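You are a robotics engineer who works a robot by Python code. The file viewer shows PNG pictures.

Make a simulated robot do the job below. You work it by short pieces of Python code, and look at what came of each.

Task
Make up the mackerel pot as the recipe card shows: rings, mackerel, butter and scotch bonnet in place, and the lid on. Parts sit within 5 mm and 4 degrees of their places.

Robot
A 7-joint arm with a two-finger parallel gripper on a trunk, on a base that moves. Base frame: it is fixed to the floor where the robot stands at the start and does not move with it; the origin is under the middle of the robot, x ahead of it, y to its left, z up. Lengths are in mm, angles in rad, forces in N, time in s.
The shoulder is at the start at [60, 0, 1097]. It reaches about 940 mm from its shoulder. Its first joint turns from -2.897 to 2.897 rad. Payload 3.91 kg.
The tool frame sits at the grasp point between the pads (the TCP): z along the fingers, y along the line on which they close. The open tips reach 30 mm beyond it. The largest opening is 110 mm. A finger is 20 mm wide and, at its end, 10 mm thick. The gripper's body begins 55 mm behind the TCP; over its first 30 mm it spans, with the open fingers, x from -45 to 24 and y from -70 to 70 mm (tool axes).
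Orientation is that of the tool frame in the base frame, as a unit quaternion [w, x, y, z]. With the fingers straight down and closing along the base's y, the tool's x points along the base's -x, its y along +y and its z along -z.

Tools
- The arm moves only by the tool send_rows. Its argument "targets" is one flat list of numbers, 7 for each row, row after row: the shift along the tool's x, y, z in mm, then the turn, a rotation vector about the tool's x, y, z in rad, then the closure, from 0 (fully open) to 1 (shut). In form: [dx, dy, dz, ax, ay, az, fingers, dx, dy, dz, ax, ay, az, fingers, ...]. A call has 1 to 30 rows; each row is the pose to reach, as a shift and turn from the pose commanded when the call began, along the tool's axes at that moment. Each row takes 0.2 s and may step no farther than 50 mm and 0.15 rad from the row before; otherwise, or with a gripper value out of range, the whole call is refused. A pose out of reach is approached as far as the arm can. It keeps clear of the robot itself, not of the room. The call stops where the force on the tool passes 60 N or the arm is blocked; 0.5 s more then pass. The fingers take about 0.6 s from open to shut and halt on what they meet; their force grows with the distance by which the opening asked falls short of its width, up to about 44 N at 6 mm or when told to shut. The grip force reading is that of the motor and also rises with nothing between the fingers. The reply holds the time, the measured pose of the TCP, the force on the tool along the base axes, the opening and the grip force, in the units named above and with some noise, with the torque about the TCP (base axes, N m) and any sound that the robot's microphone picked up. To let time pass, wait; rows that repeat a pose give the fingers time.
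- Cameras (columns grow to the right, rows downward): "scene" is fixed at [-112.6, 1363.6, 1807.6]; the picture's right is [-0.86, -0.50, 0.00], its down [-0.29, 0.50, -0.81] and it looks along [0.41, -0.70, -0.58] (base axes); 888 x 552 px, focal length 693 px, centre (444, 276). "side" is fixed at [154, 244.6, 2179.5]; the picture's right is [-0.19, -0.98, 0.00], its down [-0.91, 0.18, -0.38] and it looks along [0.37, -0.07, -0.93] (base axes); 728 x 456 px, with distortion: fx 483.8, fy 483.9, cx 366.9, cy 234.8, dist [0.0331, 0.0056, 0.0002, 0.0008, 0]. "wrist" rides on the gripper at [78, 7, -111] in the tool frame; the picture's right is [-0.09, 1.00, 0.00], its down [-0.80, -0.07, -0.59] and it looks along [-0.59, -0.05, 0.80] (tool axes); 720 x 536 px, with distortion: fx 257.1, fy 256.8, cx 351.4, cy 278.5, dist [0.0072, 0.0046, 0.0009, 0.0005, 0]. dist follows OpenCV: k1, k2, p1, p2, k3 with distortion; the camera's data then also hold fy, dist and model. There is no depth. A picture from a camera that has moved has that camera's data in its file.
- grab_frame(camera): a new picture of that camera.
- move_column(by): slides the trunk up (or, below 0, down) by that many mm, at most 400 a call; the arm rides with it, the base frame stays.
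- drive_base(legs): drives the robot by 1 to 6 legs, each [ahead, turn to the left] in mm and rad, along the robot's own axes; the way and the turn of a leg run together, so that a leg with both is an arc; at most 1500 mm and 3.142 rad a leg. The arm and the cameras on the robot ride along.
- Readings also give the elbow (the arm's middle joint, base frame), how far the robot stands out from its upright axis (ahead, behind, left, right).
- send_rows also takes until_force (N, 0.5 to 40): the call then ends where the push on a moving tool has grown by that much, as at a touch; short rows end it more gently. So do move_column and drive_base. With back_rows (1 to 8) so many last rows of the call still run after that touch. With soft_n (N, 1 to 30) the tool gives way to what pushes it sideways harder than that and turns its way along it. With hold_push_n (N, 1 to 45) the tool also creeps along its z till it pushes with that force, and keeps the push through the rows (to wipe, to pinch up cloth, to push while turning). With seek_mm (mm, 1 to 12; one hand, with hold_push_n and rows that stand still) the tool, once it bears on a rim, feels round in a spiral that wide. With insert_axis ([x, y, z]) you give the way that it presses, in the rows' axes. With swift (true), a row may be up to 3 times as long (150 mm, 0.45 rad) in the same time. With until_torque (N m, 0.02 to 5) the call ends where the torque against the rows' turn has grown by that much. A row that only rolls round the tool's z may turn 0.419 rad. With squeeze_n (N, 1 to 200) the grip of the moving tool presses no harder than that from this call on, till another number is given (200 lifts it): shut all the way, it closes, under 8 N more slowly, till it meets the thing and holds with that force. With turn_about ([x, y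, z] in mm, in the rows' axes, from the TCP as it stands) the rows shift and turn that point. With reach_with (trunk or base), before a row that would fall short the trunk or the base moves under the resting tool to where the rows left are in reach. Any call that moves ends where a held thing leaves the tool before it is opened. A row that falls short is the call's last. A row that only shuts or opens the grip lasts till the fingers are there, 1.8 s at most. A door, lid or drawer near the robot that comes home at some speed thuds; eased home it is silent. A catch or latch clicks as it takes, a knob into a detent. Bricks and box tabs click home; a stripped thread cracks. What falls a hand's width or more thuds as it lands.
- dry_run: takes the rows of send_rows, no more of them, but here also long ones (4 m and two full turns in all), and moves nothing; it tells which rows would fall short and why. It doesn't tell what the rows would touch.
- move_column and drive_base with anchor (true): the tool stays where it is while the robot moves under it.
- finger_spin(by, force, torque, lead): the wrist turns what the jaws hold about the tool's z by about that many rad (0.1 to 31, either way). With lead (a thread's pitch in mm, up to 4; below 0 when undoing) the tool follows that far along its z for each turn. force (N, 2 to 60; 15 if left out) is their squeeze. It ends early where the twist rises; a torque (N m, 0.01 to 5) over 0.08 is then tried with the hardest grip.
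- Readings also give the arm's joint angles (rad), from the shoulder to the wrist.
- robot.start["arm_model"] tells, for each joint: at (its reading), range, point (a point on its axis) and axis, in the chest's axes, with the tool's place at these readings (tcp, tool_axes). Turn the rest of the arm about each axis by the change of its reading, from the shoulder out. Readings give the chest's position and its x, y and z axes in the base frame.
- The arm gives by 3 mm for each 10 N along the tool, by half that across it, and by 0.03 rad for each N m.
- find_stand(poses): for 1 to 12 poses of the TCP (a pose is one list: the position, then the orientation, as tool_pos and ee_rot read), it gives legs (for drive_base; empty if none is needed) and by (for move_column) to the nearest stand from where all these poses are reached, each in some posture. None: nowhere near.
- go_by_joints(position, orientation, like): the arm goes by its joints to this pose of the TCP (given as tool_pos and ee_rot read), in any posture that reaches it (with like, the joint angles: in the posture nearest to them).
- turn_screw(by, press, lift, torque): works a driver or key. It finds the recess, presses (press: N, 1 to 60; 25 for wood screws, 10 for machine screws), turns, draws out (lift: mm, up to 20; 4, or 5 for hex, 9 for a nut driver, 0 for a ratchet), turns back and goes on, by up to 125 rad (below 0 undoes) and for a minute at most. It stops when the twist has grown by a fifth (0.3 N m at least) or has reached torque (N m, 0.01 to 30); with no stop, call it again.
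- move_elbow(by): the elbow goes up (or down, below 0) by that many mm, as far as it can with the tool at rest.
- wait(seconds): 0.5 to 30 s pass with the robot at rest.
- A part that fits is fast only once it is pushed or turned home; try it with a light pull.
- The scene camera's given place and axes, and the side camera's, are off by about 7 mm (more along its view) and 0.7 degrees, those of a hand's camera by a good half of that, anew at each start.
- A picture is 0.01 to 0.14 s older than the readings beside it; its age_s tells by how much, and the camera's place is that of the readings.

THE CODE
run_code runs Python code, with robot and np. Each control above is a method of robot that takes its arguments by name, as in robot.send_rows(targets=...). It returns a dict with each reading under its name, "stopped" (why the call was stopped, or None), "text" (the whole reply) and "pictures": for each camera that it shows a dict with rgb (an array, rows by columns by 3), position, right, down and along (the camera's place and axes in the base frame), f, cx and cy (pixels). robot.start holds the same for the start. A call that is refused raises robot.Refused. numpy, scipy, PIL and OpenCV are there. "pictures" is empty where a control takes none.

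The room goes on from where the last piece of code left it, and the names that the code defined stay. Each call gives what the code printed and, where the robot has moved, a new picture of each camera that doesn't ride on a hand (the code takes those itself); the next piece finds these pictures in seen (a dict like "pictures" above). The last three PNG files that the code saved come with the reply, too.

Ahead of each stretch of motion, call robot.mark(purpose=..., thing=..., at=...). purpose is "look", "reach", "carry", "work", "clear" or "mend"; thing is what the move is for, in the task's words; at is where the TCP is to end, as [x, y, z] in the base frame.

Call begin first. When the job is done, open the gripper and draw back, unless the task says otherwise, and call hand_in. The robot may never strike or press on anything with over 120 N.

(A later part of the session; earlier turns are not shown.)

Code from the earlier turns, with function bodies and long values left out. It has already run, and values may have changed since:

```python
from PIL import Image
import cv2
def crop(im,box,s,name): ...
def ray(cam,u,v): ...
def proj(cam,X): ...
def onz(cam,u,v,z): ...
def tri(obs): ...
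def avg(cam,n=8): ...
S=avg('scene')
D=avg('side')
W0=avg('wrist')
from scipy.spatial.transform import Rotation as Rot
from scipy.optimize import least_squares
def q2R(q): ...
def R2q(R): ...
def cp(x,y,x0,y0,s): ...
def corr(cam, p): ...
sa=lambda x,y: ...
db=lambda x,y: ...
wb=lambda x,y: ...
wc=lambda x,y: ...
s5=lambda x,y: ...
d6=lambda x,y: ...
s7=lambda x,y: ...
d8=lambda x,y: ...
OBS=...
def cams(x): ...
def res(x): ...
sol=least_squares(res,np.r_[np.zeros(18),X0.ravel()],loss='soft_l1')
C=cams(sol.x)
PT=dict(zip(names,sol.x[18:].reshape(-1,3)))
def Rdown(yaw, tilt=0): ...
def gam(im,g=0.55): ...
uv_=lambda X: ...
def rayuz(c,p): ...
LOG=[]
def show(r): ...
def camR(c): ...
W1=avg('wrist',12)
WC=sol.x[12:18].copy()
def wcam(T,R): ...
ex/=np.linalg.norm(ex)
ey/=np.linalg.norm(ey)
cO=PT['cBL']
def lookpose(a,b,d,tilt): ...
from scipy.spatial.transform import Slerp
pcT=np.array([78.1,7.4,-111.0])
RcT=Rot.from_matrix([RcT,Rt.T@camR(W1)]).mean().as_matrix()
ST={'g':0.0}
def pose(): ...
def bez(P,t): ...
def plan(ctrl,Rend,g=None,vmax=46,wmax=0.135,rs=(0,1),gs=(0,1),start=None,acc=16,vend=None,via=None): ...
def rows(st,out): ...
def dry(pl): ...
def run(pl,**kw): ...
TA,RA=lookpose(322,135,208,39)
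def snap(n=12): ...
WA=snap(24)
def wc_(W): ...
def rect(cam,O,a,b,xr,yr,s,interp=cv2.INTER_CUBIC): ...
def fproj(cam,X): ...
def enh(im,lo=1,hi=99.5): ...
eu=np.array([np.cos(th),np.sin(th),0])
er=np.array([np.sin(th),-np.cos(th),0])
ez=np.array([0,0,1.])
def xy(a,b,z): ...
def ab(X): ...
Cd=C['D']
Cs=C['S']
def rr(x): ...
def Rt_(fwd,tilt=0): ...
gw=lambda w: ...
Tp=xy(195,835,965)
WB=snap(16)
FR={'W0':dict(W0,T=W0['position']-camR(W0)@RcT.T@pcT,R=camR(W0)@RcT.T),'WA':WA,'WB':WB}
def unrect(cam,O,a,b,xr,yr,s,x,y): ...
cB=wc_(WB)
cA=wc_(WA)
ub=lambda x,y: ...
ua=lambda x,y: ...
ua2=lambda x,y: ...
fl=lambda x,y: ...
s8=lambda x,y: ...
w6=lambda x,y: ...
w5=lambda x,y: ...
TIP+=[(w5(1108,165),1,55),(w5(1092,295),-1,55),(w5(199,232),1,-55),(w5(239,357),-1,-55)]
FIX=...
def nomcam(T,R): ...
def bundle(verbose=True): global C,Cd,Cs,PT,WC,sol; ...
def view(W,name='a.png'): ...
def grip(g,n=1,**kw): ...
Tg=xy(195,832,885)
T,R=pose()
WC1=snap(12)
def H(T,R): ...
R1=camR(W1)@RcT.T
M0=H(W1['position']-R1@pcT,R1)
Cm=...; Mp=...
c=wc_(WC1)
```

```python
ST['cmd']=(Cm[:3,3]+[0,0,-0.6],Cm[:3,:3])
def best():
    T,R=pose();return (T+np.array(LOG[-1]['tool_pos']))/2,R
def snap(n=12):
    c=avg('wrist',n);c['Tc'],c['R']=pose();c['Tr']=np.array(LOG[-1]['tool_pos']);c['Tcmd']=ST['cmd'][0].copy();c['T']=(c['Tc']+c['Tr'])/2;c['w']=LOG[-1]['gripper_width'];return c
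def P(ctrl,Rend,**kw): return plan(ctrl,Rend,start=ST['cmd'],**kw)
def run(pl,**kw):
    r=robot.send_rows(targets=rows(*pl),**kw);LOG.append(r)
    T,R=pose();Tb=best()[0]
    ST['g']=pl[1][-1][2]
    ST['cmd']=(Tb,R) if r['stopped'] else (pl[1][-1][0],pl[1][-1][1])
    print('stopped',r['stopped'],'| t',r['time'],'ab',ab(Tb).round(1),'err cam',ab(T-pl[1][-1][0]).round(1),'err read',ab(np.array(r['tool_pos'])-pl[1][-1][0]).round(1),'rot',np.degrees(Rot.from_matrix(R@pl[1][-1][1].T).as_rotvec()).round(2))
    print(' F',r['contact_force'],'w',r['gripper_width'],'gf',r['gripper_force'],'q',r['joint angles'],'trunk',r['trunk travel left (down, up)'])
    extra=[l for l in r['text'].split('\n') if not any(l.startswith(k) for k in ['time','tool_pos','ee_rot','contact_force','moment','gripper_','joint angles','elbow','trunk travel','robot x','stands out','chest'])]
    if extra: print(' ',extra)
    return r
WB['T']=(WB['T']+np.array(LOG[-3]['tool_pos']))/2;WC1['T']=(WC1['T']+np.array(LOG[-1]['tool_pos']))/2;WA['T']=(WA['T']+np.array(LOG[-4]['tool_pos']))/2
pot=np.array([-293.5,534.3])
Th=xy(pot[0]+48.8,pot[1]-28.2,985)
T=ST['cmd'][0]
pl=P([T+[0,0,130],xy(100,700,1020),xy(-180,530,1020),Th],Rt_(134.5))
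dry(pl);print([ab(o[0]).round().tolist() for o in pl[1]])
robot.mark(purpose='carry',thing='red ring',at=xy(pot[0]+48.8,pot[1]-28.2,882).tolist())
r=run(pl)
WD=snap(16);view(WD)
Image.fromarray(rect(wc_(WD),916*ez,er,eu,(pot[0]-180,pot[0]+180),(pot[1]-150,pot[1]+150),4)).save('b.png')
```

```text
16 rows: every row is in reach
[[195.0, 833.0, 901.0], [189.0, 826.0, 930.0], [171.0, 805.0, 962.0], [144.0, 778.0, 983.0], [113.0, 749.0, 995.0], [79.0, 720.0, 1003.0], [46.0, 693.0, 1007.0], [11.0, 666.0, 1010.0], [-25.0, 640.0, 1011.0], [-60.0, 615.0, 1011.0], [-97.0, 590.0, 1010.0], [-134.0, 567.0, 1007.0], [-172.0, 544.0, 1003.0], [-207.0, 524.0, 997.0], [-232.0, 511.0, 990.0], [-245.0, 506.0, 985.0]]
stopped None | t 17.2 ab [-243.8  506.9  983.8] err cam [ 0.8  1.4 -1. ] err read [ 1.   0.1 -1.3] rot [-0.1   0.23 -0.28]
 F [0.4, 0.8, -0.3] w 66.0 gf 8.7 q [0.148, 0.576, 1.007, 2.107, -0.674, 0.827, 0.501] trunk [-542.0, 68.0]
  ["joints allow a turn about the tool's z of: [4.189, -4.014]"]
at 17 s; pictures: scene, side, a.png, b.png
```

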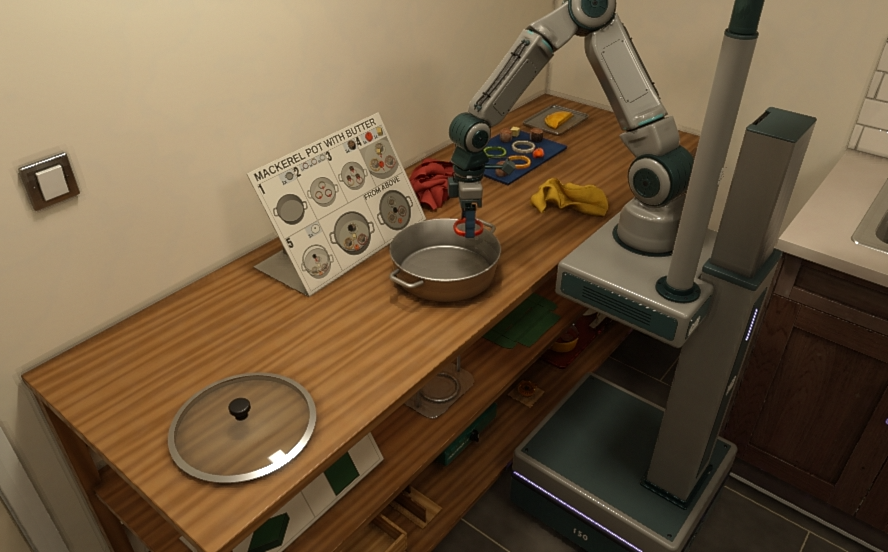

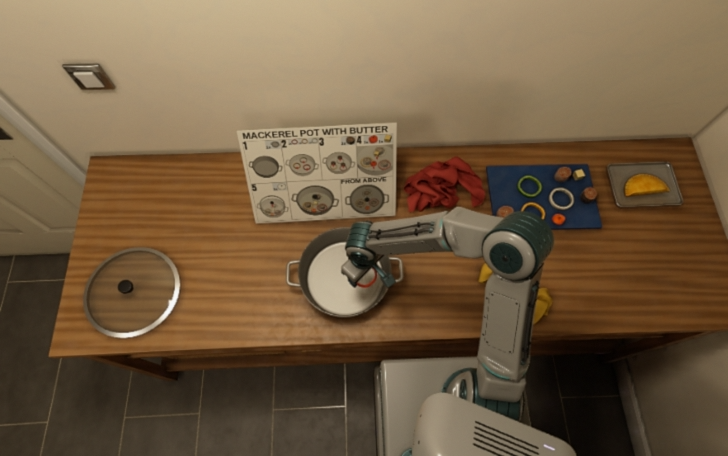

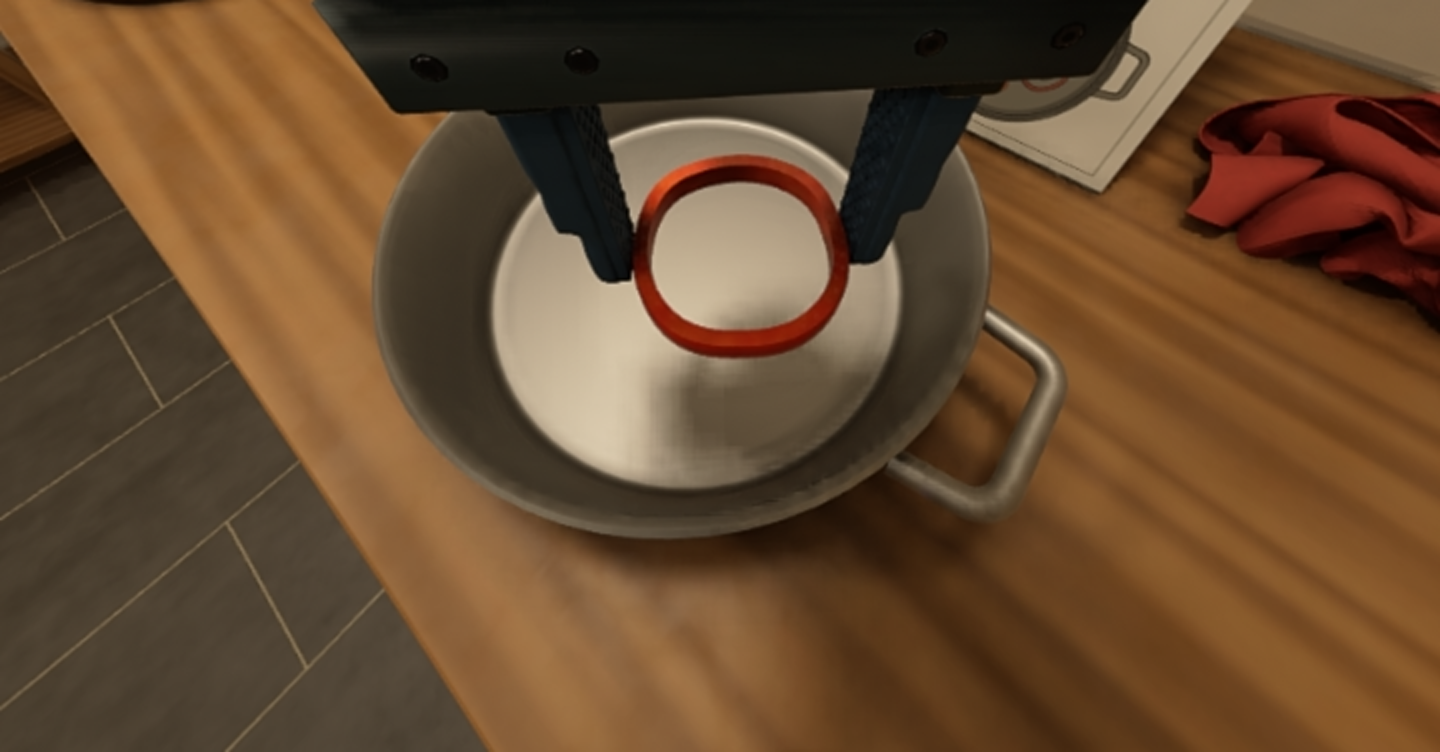

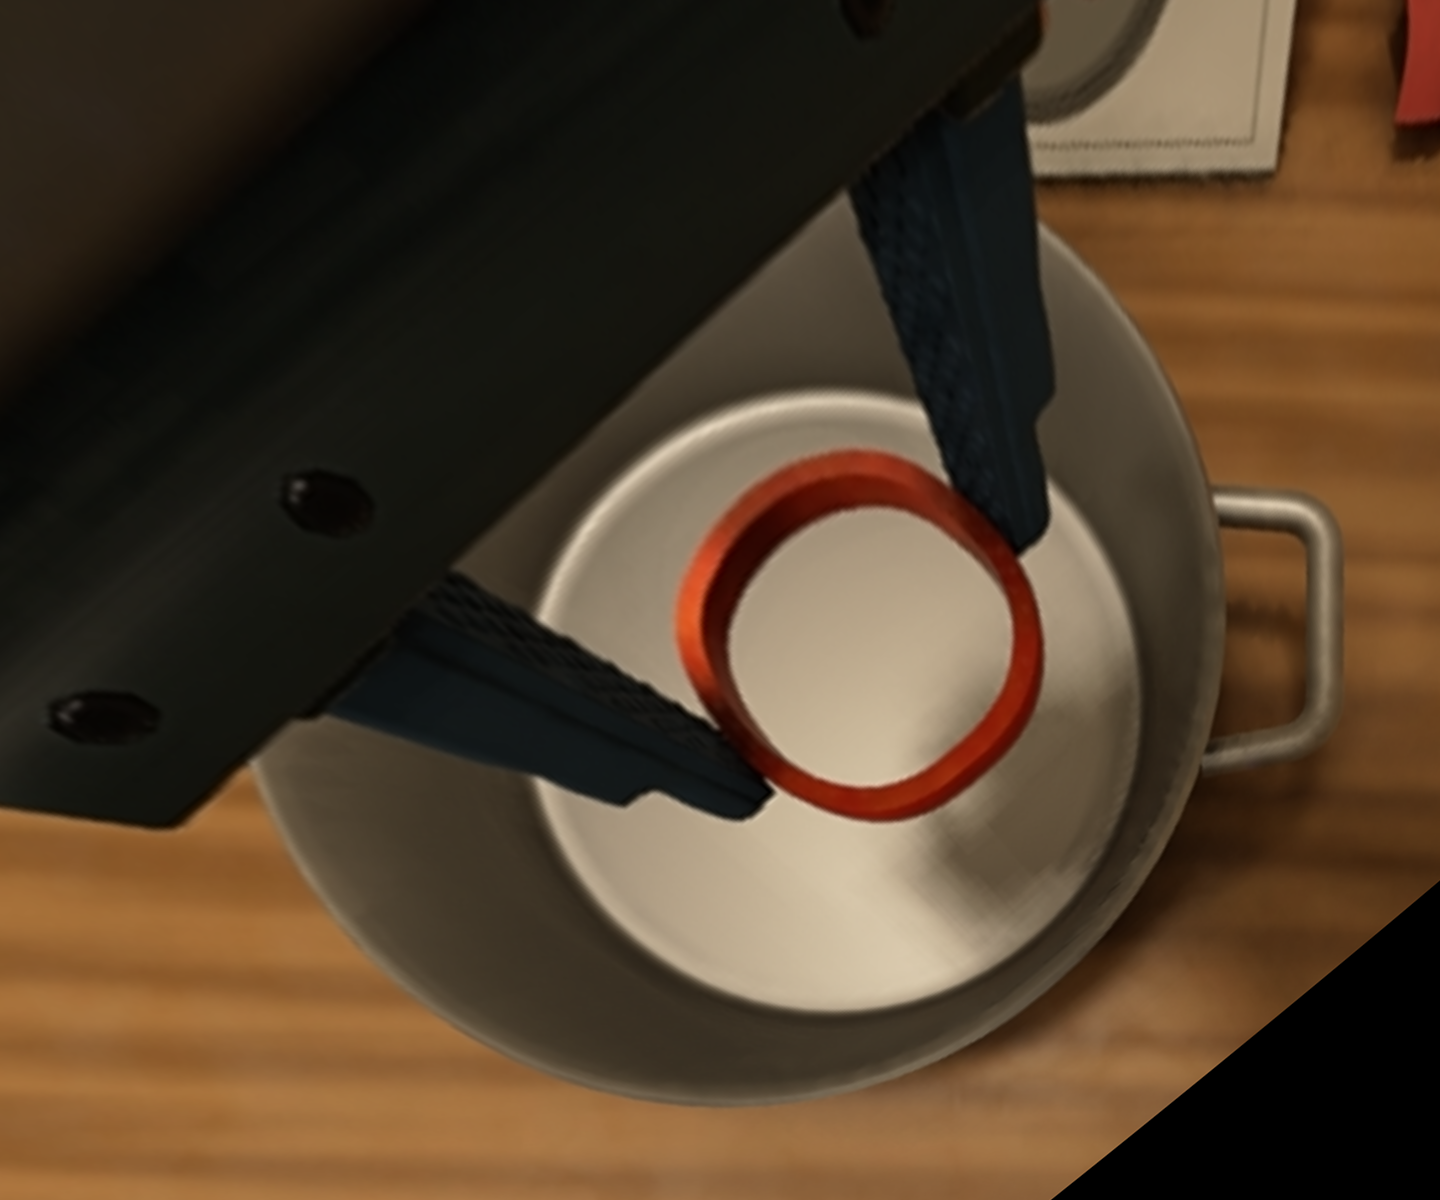

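```python
from scipy.ndimage import map_coordinates,gaussian_filter1d
def samp(cam,X):
    p=fproj(cam,X);return np.stack([map_coordinates(cam['rgb'][...,k].astype(float),[p[:,1],p[:,0]],order=3,mode='nearest') for k in range(3)],-1)
def edges(cam,c,z,r0,angs,feat,sign,dr=10,step=0.25):
    out=[];rr=np.arange(r0-dr,r0+dr,step)
    ch=[cv2.GaussianBlur(cam['rgb'][...,k].astype(np.float32),(0,0),0.5) for k in range(3)]
    for a in np.radians(angs):
        X=np.array([xy(c[0]+r*np.cos(a),c[1]+r*np.sin(a),z) for r in rr]);p=fproj(cam,X)
        if p.min()<1 or p[:,0].max()>cam['rgb'].shape[1]-2 or p[:,1].max()>cam['rgb'].shape[0]-2: continue
        v=np.stack([map_coordinates(k,[p[:,1],p[:,0]],order=1) for k in ch],-1)
        g=sign*gaussian_filter1d(feat(v),2,order=1);i=np.argmax(g[3:-3])+3
        out.append((tuple(p[i]),float(g[i]),np.degrees(a)))
    return out
sat=lambda v:(v[:,0]-v[:,2])/(v.sum(1)+10)
lum=lambda v:np.log(v.sum(1)+10)
def fitc(cam,pts,z):
    Q=np.array([ab(onz(cam,*p,z))[:2] for p in pts])
    s=least_squares(lambda x:np.linalg.norm(Q-x[:2],axis=1)-x[2],np.r_[Q.mean(0),100],loss='soft_l1',f_scale=0.3);return s.x,np.median(abs(s.fun))
cD=wc_(WD)
e1=edges(cD,(-290,530),916,123,list(range(205,330,4))+list(range(20,50,4)),sat,1)
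print('rim',fitc(cD,[e[0] for e in e1],916))
e2=edges(cD,(-290,533),852,105,list(range(0,360,4)),lum,-1,dr=14)
e2=[e for e in e2 if not(35<e[2]<80 or 150<e[2]<200)]
print('floor',fitc(cD,[e[0] for e in e2],852))
Dc=dict(Cd,rgb=D['rgb']);Sc=dict(Cs,rgb=S['rgb'])
e3=edges(Dc,pot,916,126,[a for a in range(0,360,6) if 25<a<155 or 205<a<335],sat,1);print('rim D',fitc(Dc,[e[0] for e in e3],916))
e4=edges(Dc,pot,852,108,list(range(0,360,6)),lum,-1);print('floor D',fitc(Dc,[e[0] for e in e4],852))
im=WD['rgb'].copy();im=cv2.resize(im,None,fx=3,fy=3,interpolation=cv2.INTER_CUBIC)
for e in e1+e2: cv2.circle(im,(int(e[0][0]*3+1.5),int(e[0][1]*3+1.5)),2,(0,255,0),-1)
Image.fromarray(im[250:1050,500:1700]).save('a.png')
```

```text
rim (array([-292.12,  532.24,  124.78]), np.float64(0.21192337770513348))
floor (array([-291.8 ,  532.81,  105.78]), np.float64(0.2345909931439678))
rim D (array([-293.41,  533.26,  129.5 ]), np.float64(0.6285172826942329))
floor D (array([-293.23,  533.42,  110.48]), np.float64(1.499190053156262))
at 17 s; pictures: a.png
```

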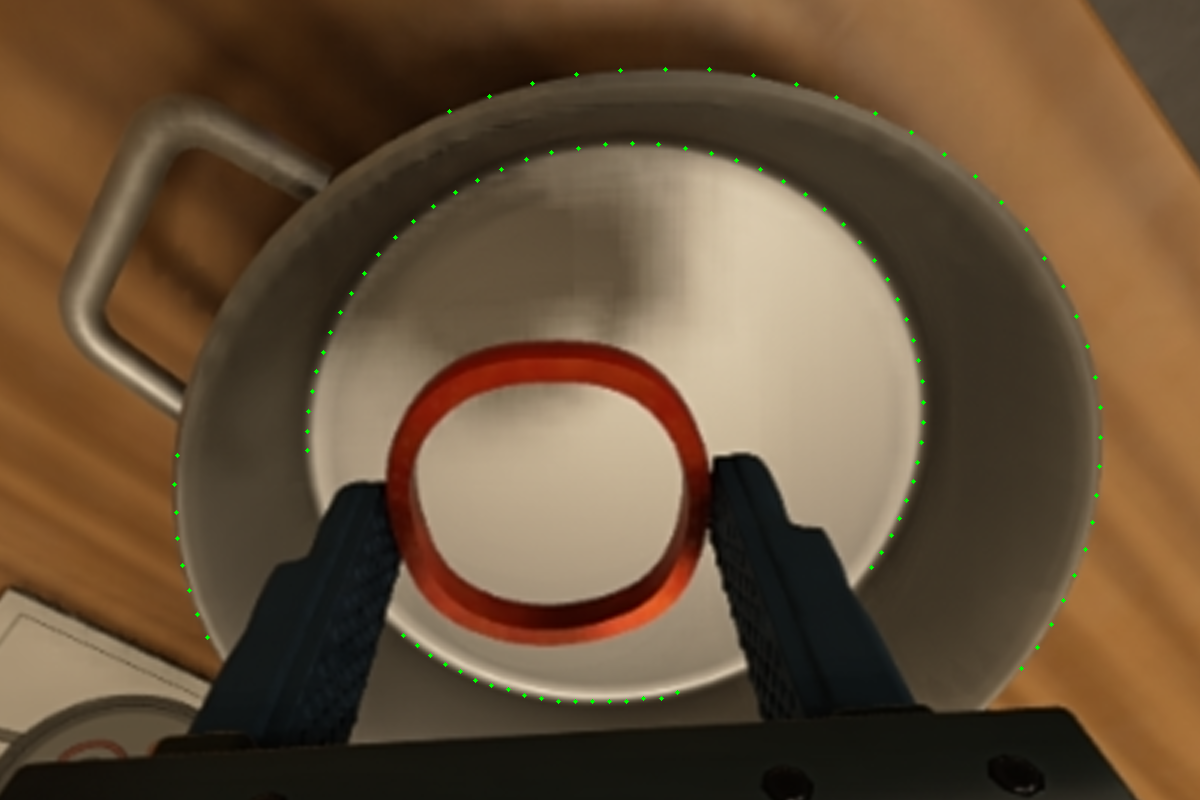

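```python
pot=np.array([-293.2,533.2])
TGT={'red':pot+[48.8,-28.15],'yel':pot+[-48.8,-28.15],'whi':pot+[0,56.3],'bon':pot+[0,-72.7],'but':pot.copy()}
Tq=xy(TGT['red'][0]-1.0,TGT['red'][1]-0.5,892)
r=run(P([Tq+[0,0,40],Tq],Rt_(135.5),acc=12))
WE=snap(12);view(WE)
def potfit(W,verbose=True):
    c=wc_(W);out={}
    T,R=W['T'],W['R']
    def vis(p):
        u,v=p
        if v>318: return False
        w=W['w']/2
        for s_ in (1,-1):
            poly=fproj(c,T+np.array([(sx*11,s_*y,z) for sx in(1,-1) for y,z in[(w-2,32),(w+12,32),(w+20,10),(w+24,-55),(w-2,-55)]])@R.T)
            if cv2.pointPolygonTest(cv2.convexHull(poly.astype(np.float32)),(float(u),float(v)),False)>=0: return False
        return True
    for nm,z,r0,feat,sg in [('rim',914,126,sat,1),('floor',849.5,106.8,lum,-1)]:
        e=[x for x in edges(c,pot,z,r0,range(0,360,3),feat,sg,dr=5) if vis(x[0])]
        if len(e)>10:
            gm=np.percentile([x[1] for x in e],70);e=[x for x in e if x[1]>0.4*gm]
            out[nm]=fitc(c,[x[0] for x in e],z)
            if verbose: print(nm,out[nm],len(e))
    return out
potfit(WD);potfit(WE)
Image.fromarray(rect(wc_(WE),(WE['T'][2]-25.6)*ez,er,eu,(TGT['red'][0]-60,TGT['red'][0]+60),(TGT['red'][1]-60,TGT['red'][1]+60),8)).save('b.png')
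```

```text
stopped None | t 18.5 ab [-244.4  504.5  891. ] err cam [ 0.6 -0.6 -1.5] err read [ 1.5  0.5 -0.5] rot [ 0.06  0.08 -0.09]
 F [-0.1, 0.7, 0.2] w 66.0 gf 8.4 q [-0.019, 0.728, 0.789, 2.147, -0.902, 0.642, 0.661] trunk [-542.0, 68.0]
  ["joints allow a turn about the tool's z of: [4.189, -4.014]"]
rim (array([-293.2 ,  533.18,  126.17]), np.float64(0.19625667016347847)) 65
floor (array([-292.79,  533.7 ,  106.84]), np.float64(0.21688373639698)) 93
rim (array([-292.3 ,  531.5 ,  124.37]), np.float64(0.08008887847731216)) 41
floor (array([-291.96,  531.53,  105.01]), np.float64(0.10514673438031963)) 58
at 19 s; pictures: scene, side, a.png, b.png
```

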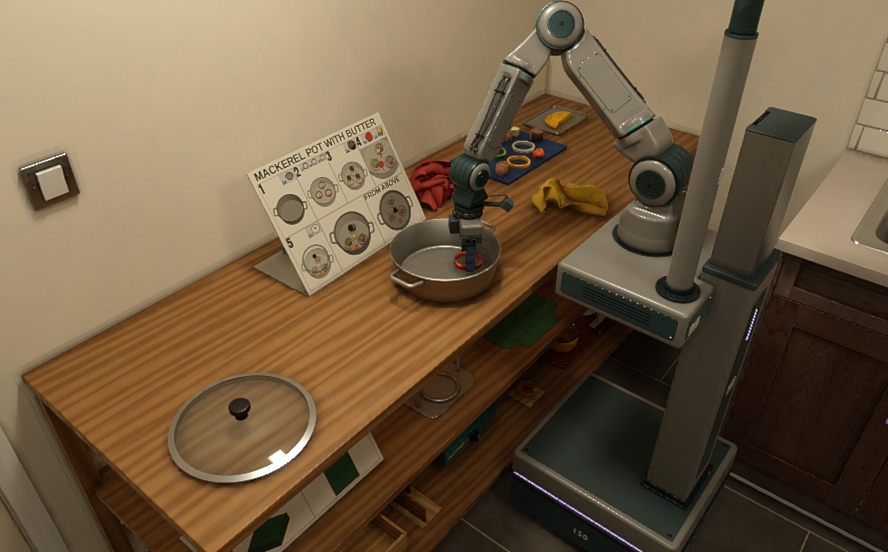

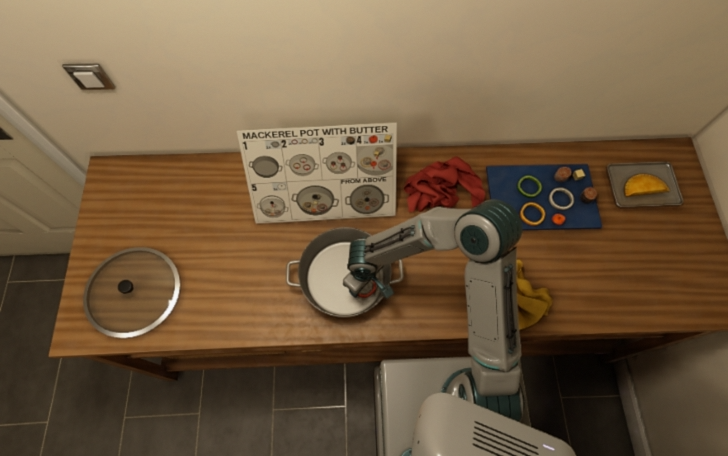

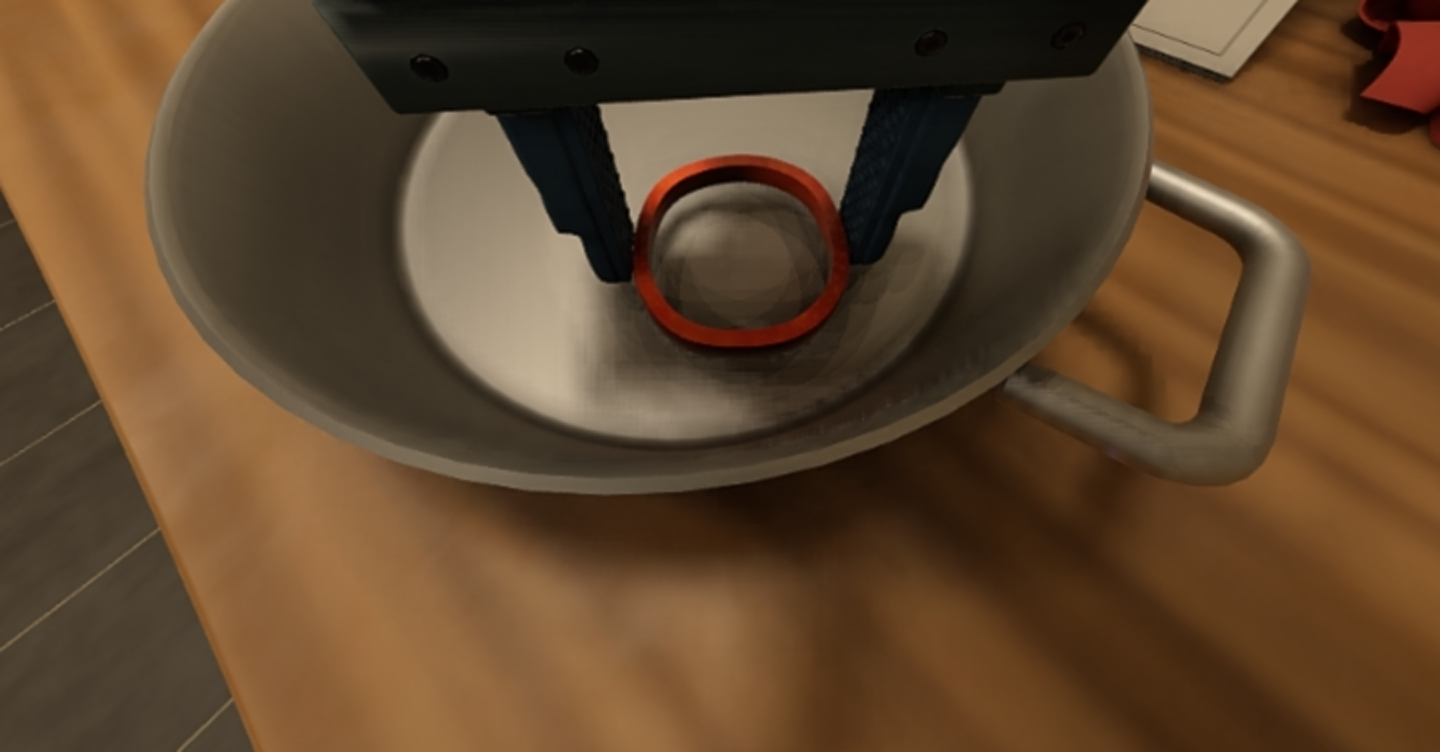

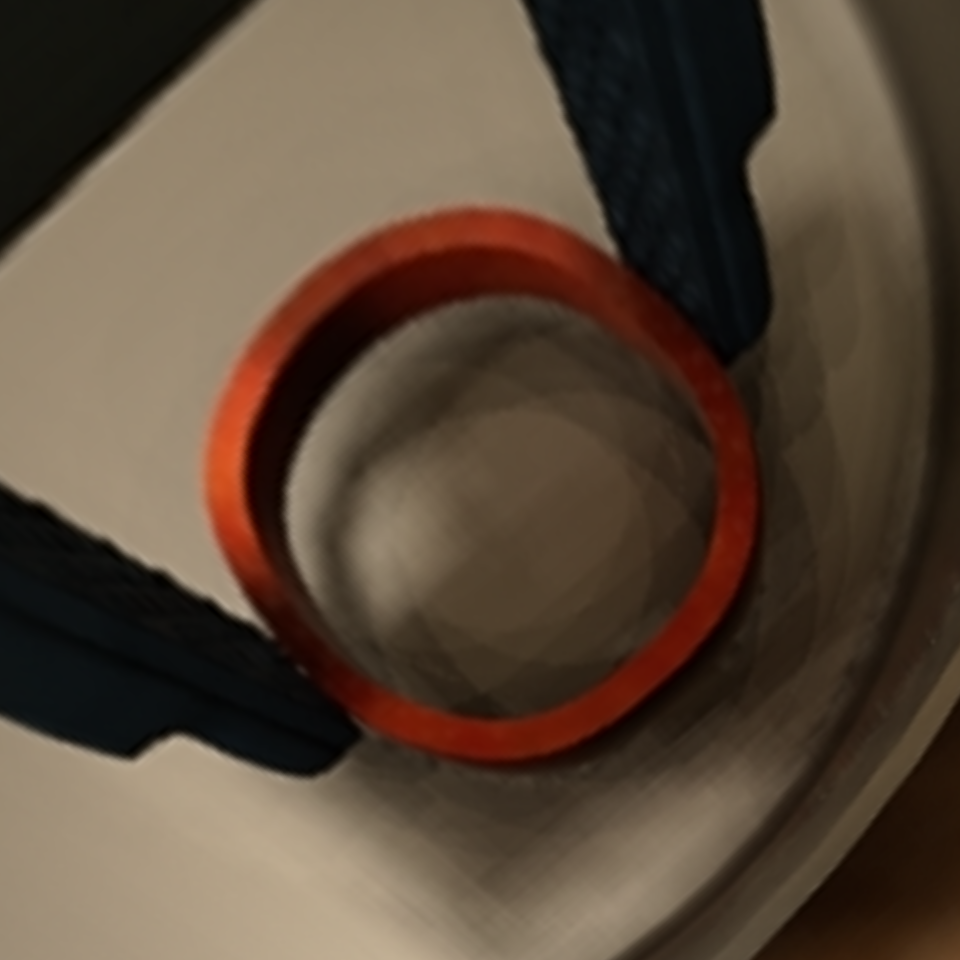

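```python
def toolcam(W): c=wcam(np.zeros(3),np.eye(3));c['rgb']=W['rgb'];return c
def ringfit(cam,c,z,feat,lobes=True,angs=range(0,360,5),vis=None,r0=30.5):
    # top face: outer edge where the wall is hidden, inner edge where the wall is hidden
    nad=ab(np.array(cam['position']))[:2];O=[];I=[]
    for a in angs:
        d=np.array([np.cos(np.radians(a)),np.sin(np.radians(a))])
        if (np.array(c)+34*d-nad)@d>3:
            e=edges(cam,c,z,r0+3.5,[a],feat,-1,dr=4.5)
            if e and (vis is None or vis(e[0][0])): O.append(ab(onz(cam,*e[0][0],z))[:2])
        if (np.array(c)+29*d-nad)@d<-3:
            e=edges(cam,c,z,r0-1.8,[a],feat,1,dr=4.5)
            if e and (vis is None or vis(e[0][0])): I.append(ab(onz(cam,*e[0][0],z))[:2])
    O=np.array(O).reshape(-1,2);I=np.array(I).reshape(-1,2)
    def rs(x):
        o=[]
        for Q,r in((O,x[2]),(I,x[2]-x[3])):
            d=Q-x[:2];ph=np.arctan2(d[:,1],d[:,0]);o+=list(np.linalg.norm(d,axis=1)-r*(1+(x[4]*np.cos(4*(ph-np.radians(x[5]))) if lobes else 0)))
        return np.r_[o,(x[3]-5.2)/1.0,x[5]/100,(x[4]-.03)]
    s=least_squares(rs,[c[0],c[1],34,5,0.03,0],loss='soft_l1',f_scale=0.3)
    return s.x,round(float(np.median(abs(s.fun))),2),len(O),len(I)
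redf=lambda v:(v[:,0]-v[:,1])/(v.sum(1)+30)
np.set_printoptions(precision=3,suppress=True)
for W in (WC1,WD,WE):
    f=ringfit(wc_(W),ab(W['T'])[:2],W['T'][2]-25.6,redf);print(f,'rel',f[0][:2]-ab(W['T'])[:2],'flats',2*f[0][2]*(1-f[0][4]))
print('on board',ringfit(wc_(WB),(195,832),861,redf))
# the card's ring
cim=rect(cA,cO,ex,ey,(265,425),(-5,140),8).astype(float)
for nm,c0 in [('red',(758,724)),('yel',(444,725)),('whi',(600,453))]:
    Q=[]
    for a in np.radians(range(0,360,5)):
        rr=np.arange(104,122,.25);v=map_coordinates(cim.sum(2),[c0[1]-rr*np.sin(a),c0[0]+rr*np.cos(a)],order=1)
        Q.append((a,rr[np.argmin(gaussian_filter1d(v,4))]))
    Q=np.array(Q)
    s=least_squares(lambda x:x[0]*np.cos(Q[:,0])+x[1]*np.sin(Q[:,0])+x[2]*(1+x[3]*np.cos(4*(Q[:,0]-np.radians(x[4]))))-Q[:,1],[0,0,110,.03,0],loss='soft_l1');print(nm,s.x)
SE=avg('scene');crop(SE['rgb'],(435,215,505,285),14,'a.png')
```

```text
(array([195.783, 835.178,  34.017,   4.997,   0.015,   0.997]), 0.37, 45, 27) rel [-0.225  0.952] flats 66.98264909192638
(array([-243.609,  507.14 ,   33.383,    3.505,    0.014,   -2.785]), 0.22, 45, 27) rel [0.193 0.267] flats 65.81541709389491
(array([-244.178,  504.844,   33.438,    4.316,    0.013,    0.301]), 0.25, 45, 27) rel [0.18  0.305] flats 66.00930100346572
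on board (array([195.701, 832.779,  35.58 ,   7.684,   0.022,  -0.104]), 0.15, 45, 27)
red [ -0.856  -0.369 109.402   0.022   0.397]
yel [  0.368  -0.611 110.599   0.021   0.507]
whi [ -0.164  -1.16  111.411   0.002  -5.742]
at 19 s; pictures: a.png
```

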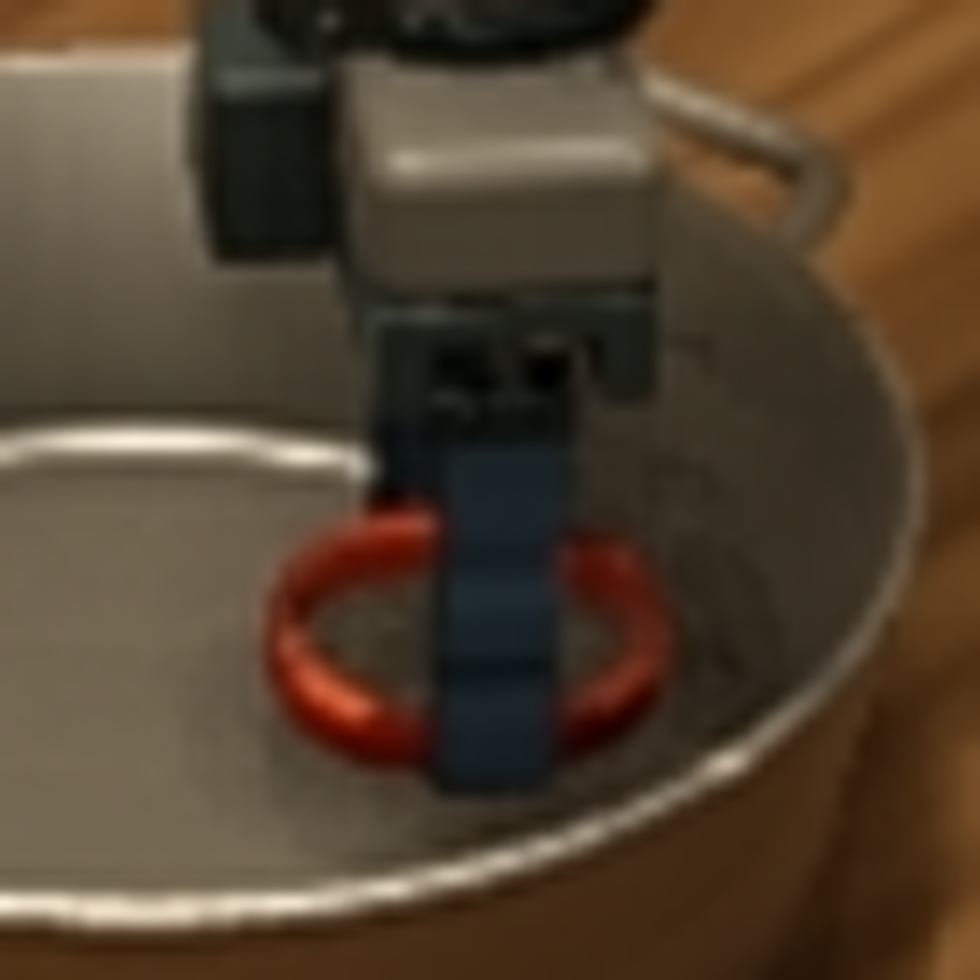

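```python
np.set_printoptions(precision=2,suppress=True)
pot=np.array([-294.2,533.8])
TGT={'red':pot+[48.8,-28.15],'yel':pot+[-48.8,-28.15],'whi':pot+[0,56.3],'bon':pot+[0,-72.7],'but':pot.copy()}
def touch(dab,dz,F=3,step=2.5,Rend=None):
    T,R=ST['cmd'];n=int(np.ceil(dz/step));d=dab[0]*er+dab[1]*eu
    sl=Slerp([0,1],Rot.from_matrix([R,R if Rend is None else Rend]))
    out=[(T+d*min(1,(i+1)/2)-ez*dz*(i+1)/n,sl(min(1,(i+1)/2)).as_matrix(),ST['g']) for i in range(n)]
    return run(((T,R),out),until_force=F)
r=touch((-1.2,0.8),20)
WF=snap(8);view(WF);potfit(WF)
```

```text
stopped stopped in row 7: the force on the tool changed by as much as was asked; the commanded pose now lies on the row's line, as far along as the tool got | t 20.4 ab [-246.4  506.3  877.3] err cam [0.1 2.  5.5] err read [ 0.3 -0.2  5.2] rot [0.05 0.07 0.05]
 F [0.1, -1.0, -0.1] w 66.0 gf 7.7 q [-0.051, 0.754, 0.752, 2.14, -0.934, 0.618, 0.688] trunk [-542.0, 68.0]
  ["joints allow a turn about the tool's z of: [4.189, -4.014]", "stopped in row 7: the force on the tool changed by as much as was asked; the commanded pose now lies on the row's line, as far along as the tool got"]
rim (array([-291.4 ,  531.66,  123.43]), np.float64(0.09885816315548368)) 37
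floor (array([-291.14,  531.86,  104.44]), np.float64(0.1215981632152392)) 57
at 20 s; pictures: scene, side, a.png
```

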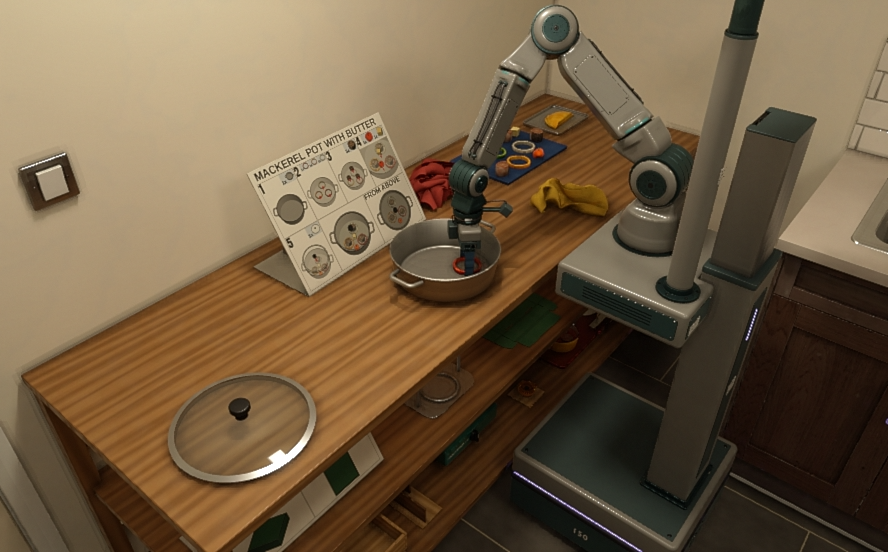

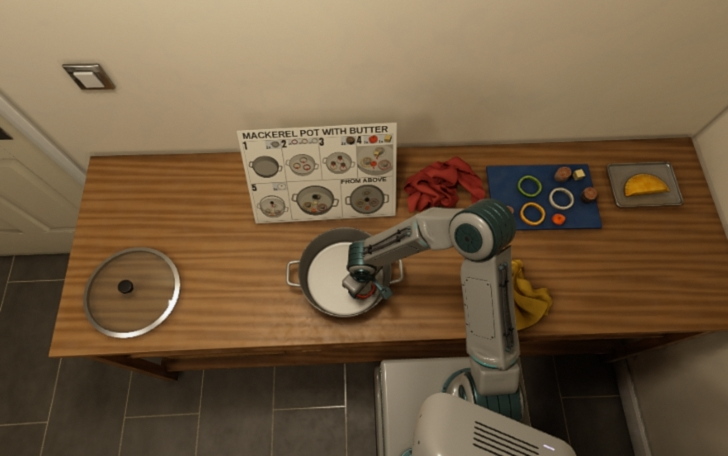

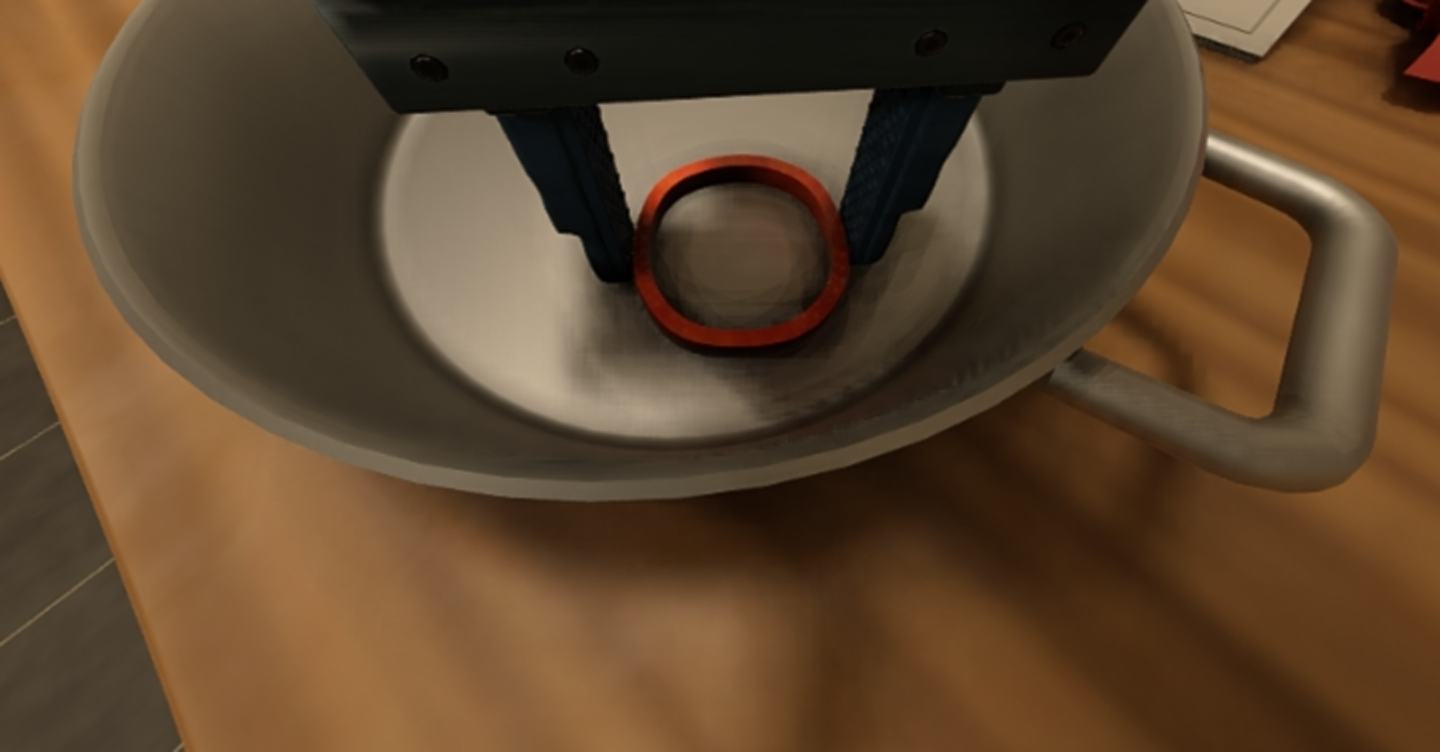

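```python
pot=np.array([-294.8,534.3]);ZF=842.8
TGT={'red':pot+[48.8,-28.15],'yel':pot+[-48.8,-28.15],'whi':pot+[0,56.3],'bon':pot+[0,-72.7],'but':pot.copy()}
ST['cmd']=(xy(-246.6,505.4,877.5),Rt_(135.5))
T=ST['cmd'][0]
robot.mark(purpose='clear',thing='red ring',at=(T+[0,0,100]).tolist())
r=grip(gw(84))
Tp=xy(272,711,945)
pl=P([T+[0,0,120],T+[0,0,190],xy(-100,560,1030),xy(250,700,1020),Tp],Rt_(45),rs=(0.15,0.92))
dry(pl);print([ab(o[0]).round().tolist() for o in pl[1]])
robot.mark(purpose='reach',thing='yellow ring',at=xy(272,711,882).tolist())
r=run(pl)
WG=snap(16);view(WG)
Image.fromarray(gam(rect(wc_(WG),860*ez,er,eu,(150,510),(640,900),4),0.75)).save('b.png')
```

```text
grip: w 83.9 gf 0.1 F [0.4, -0.2, -0.7] pos [-244.6  507.   878.3] stopped None t 21.0
19 rows: every row is in reach
[[-247.0, 505.0, 894.0], [-246.0, 506.0, 924.0], [-239.0, 508.0, 965.0], [-216.0, 517.0, 1001.0], [-179.0, 531.0, 1019.0], [-139.0, 547.0, 1026.0], [-103.0, 561.0, 1028.0], [-68.0, 574.0, 1027.0], [-36.0, 587.0, 1026.0], [-4.0, 600.0, 1024.0], [27.0, 612.0, 1020.0], [59.0, 625.0, 1016.0], [92.0, 638.0, 1012.0], [130.0, 653.0, 1005.0], [168.0, 668.0, 997.0], [208.0, 684.0, 986.0], [244.0, 699.0, 972.0], [265.0, 708.0, 956.0], [272.0, 711.0, 945.0]]
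stopped None | t 25.4 ab [271.1 709.4 946.9] err cam [-0.9 -1.8  1.5] err read [-0.9 -1.4  2.4] rot [-0.14 -0.    0.14]
 F [0.4, -0.1, 1.1] w 83.9 gf 0.0 q [0.775, 0.845, 0.517, 1.461, -0.468, 0.96, 0.649] trunk [-542.0, 68.0]
  ["joints allow a turn about the tool's z of: [3.316, -4.014]"]
at 25 s; pictures: scene, side, a.png, b.png
```

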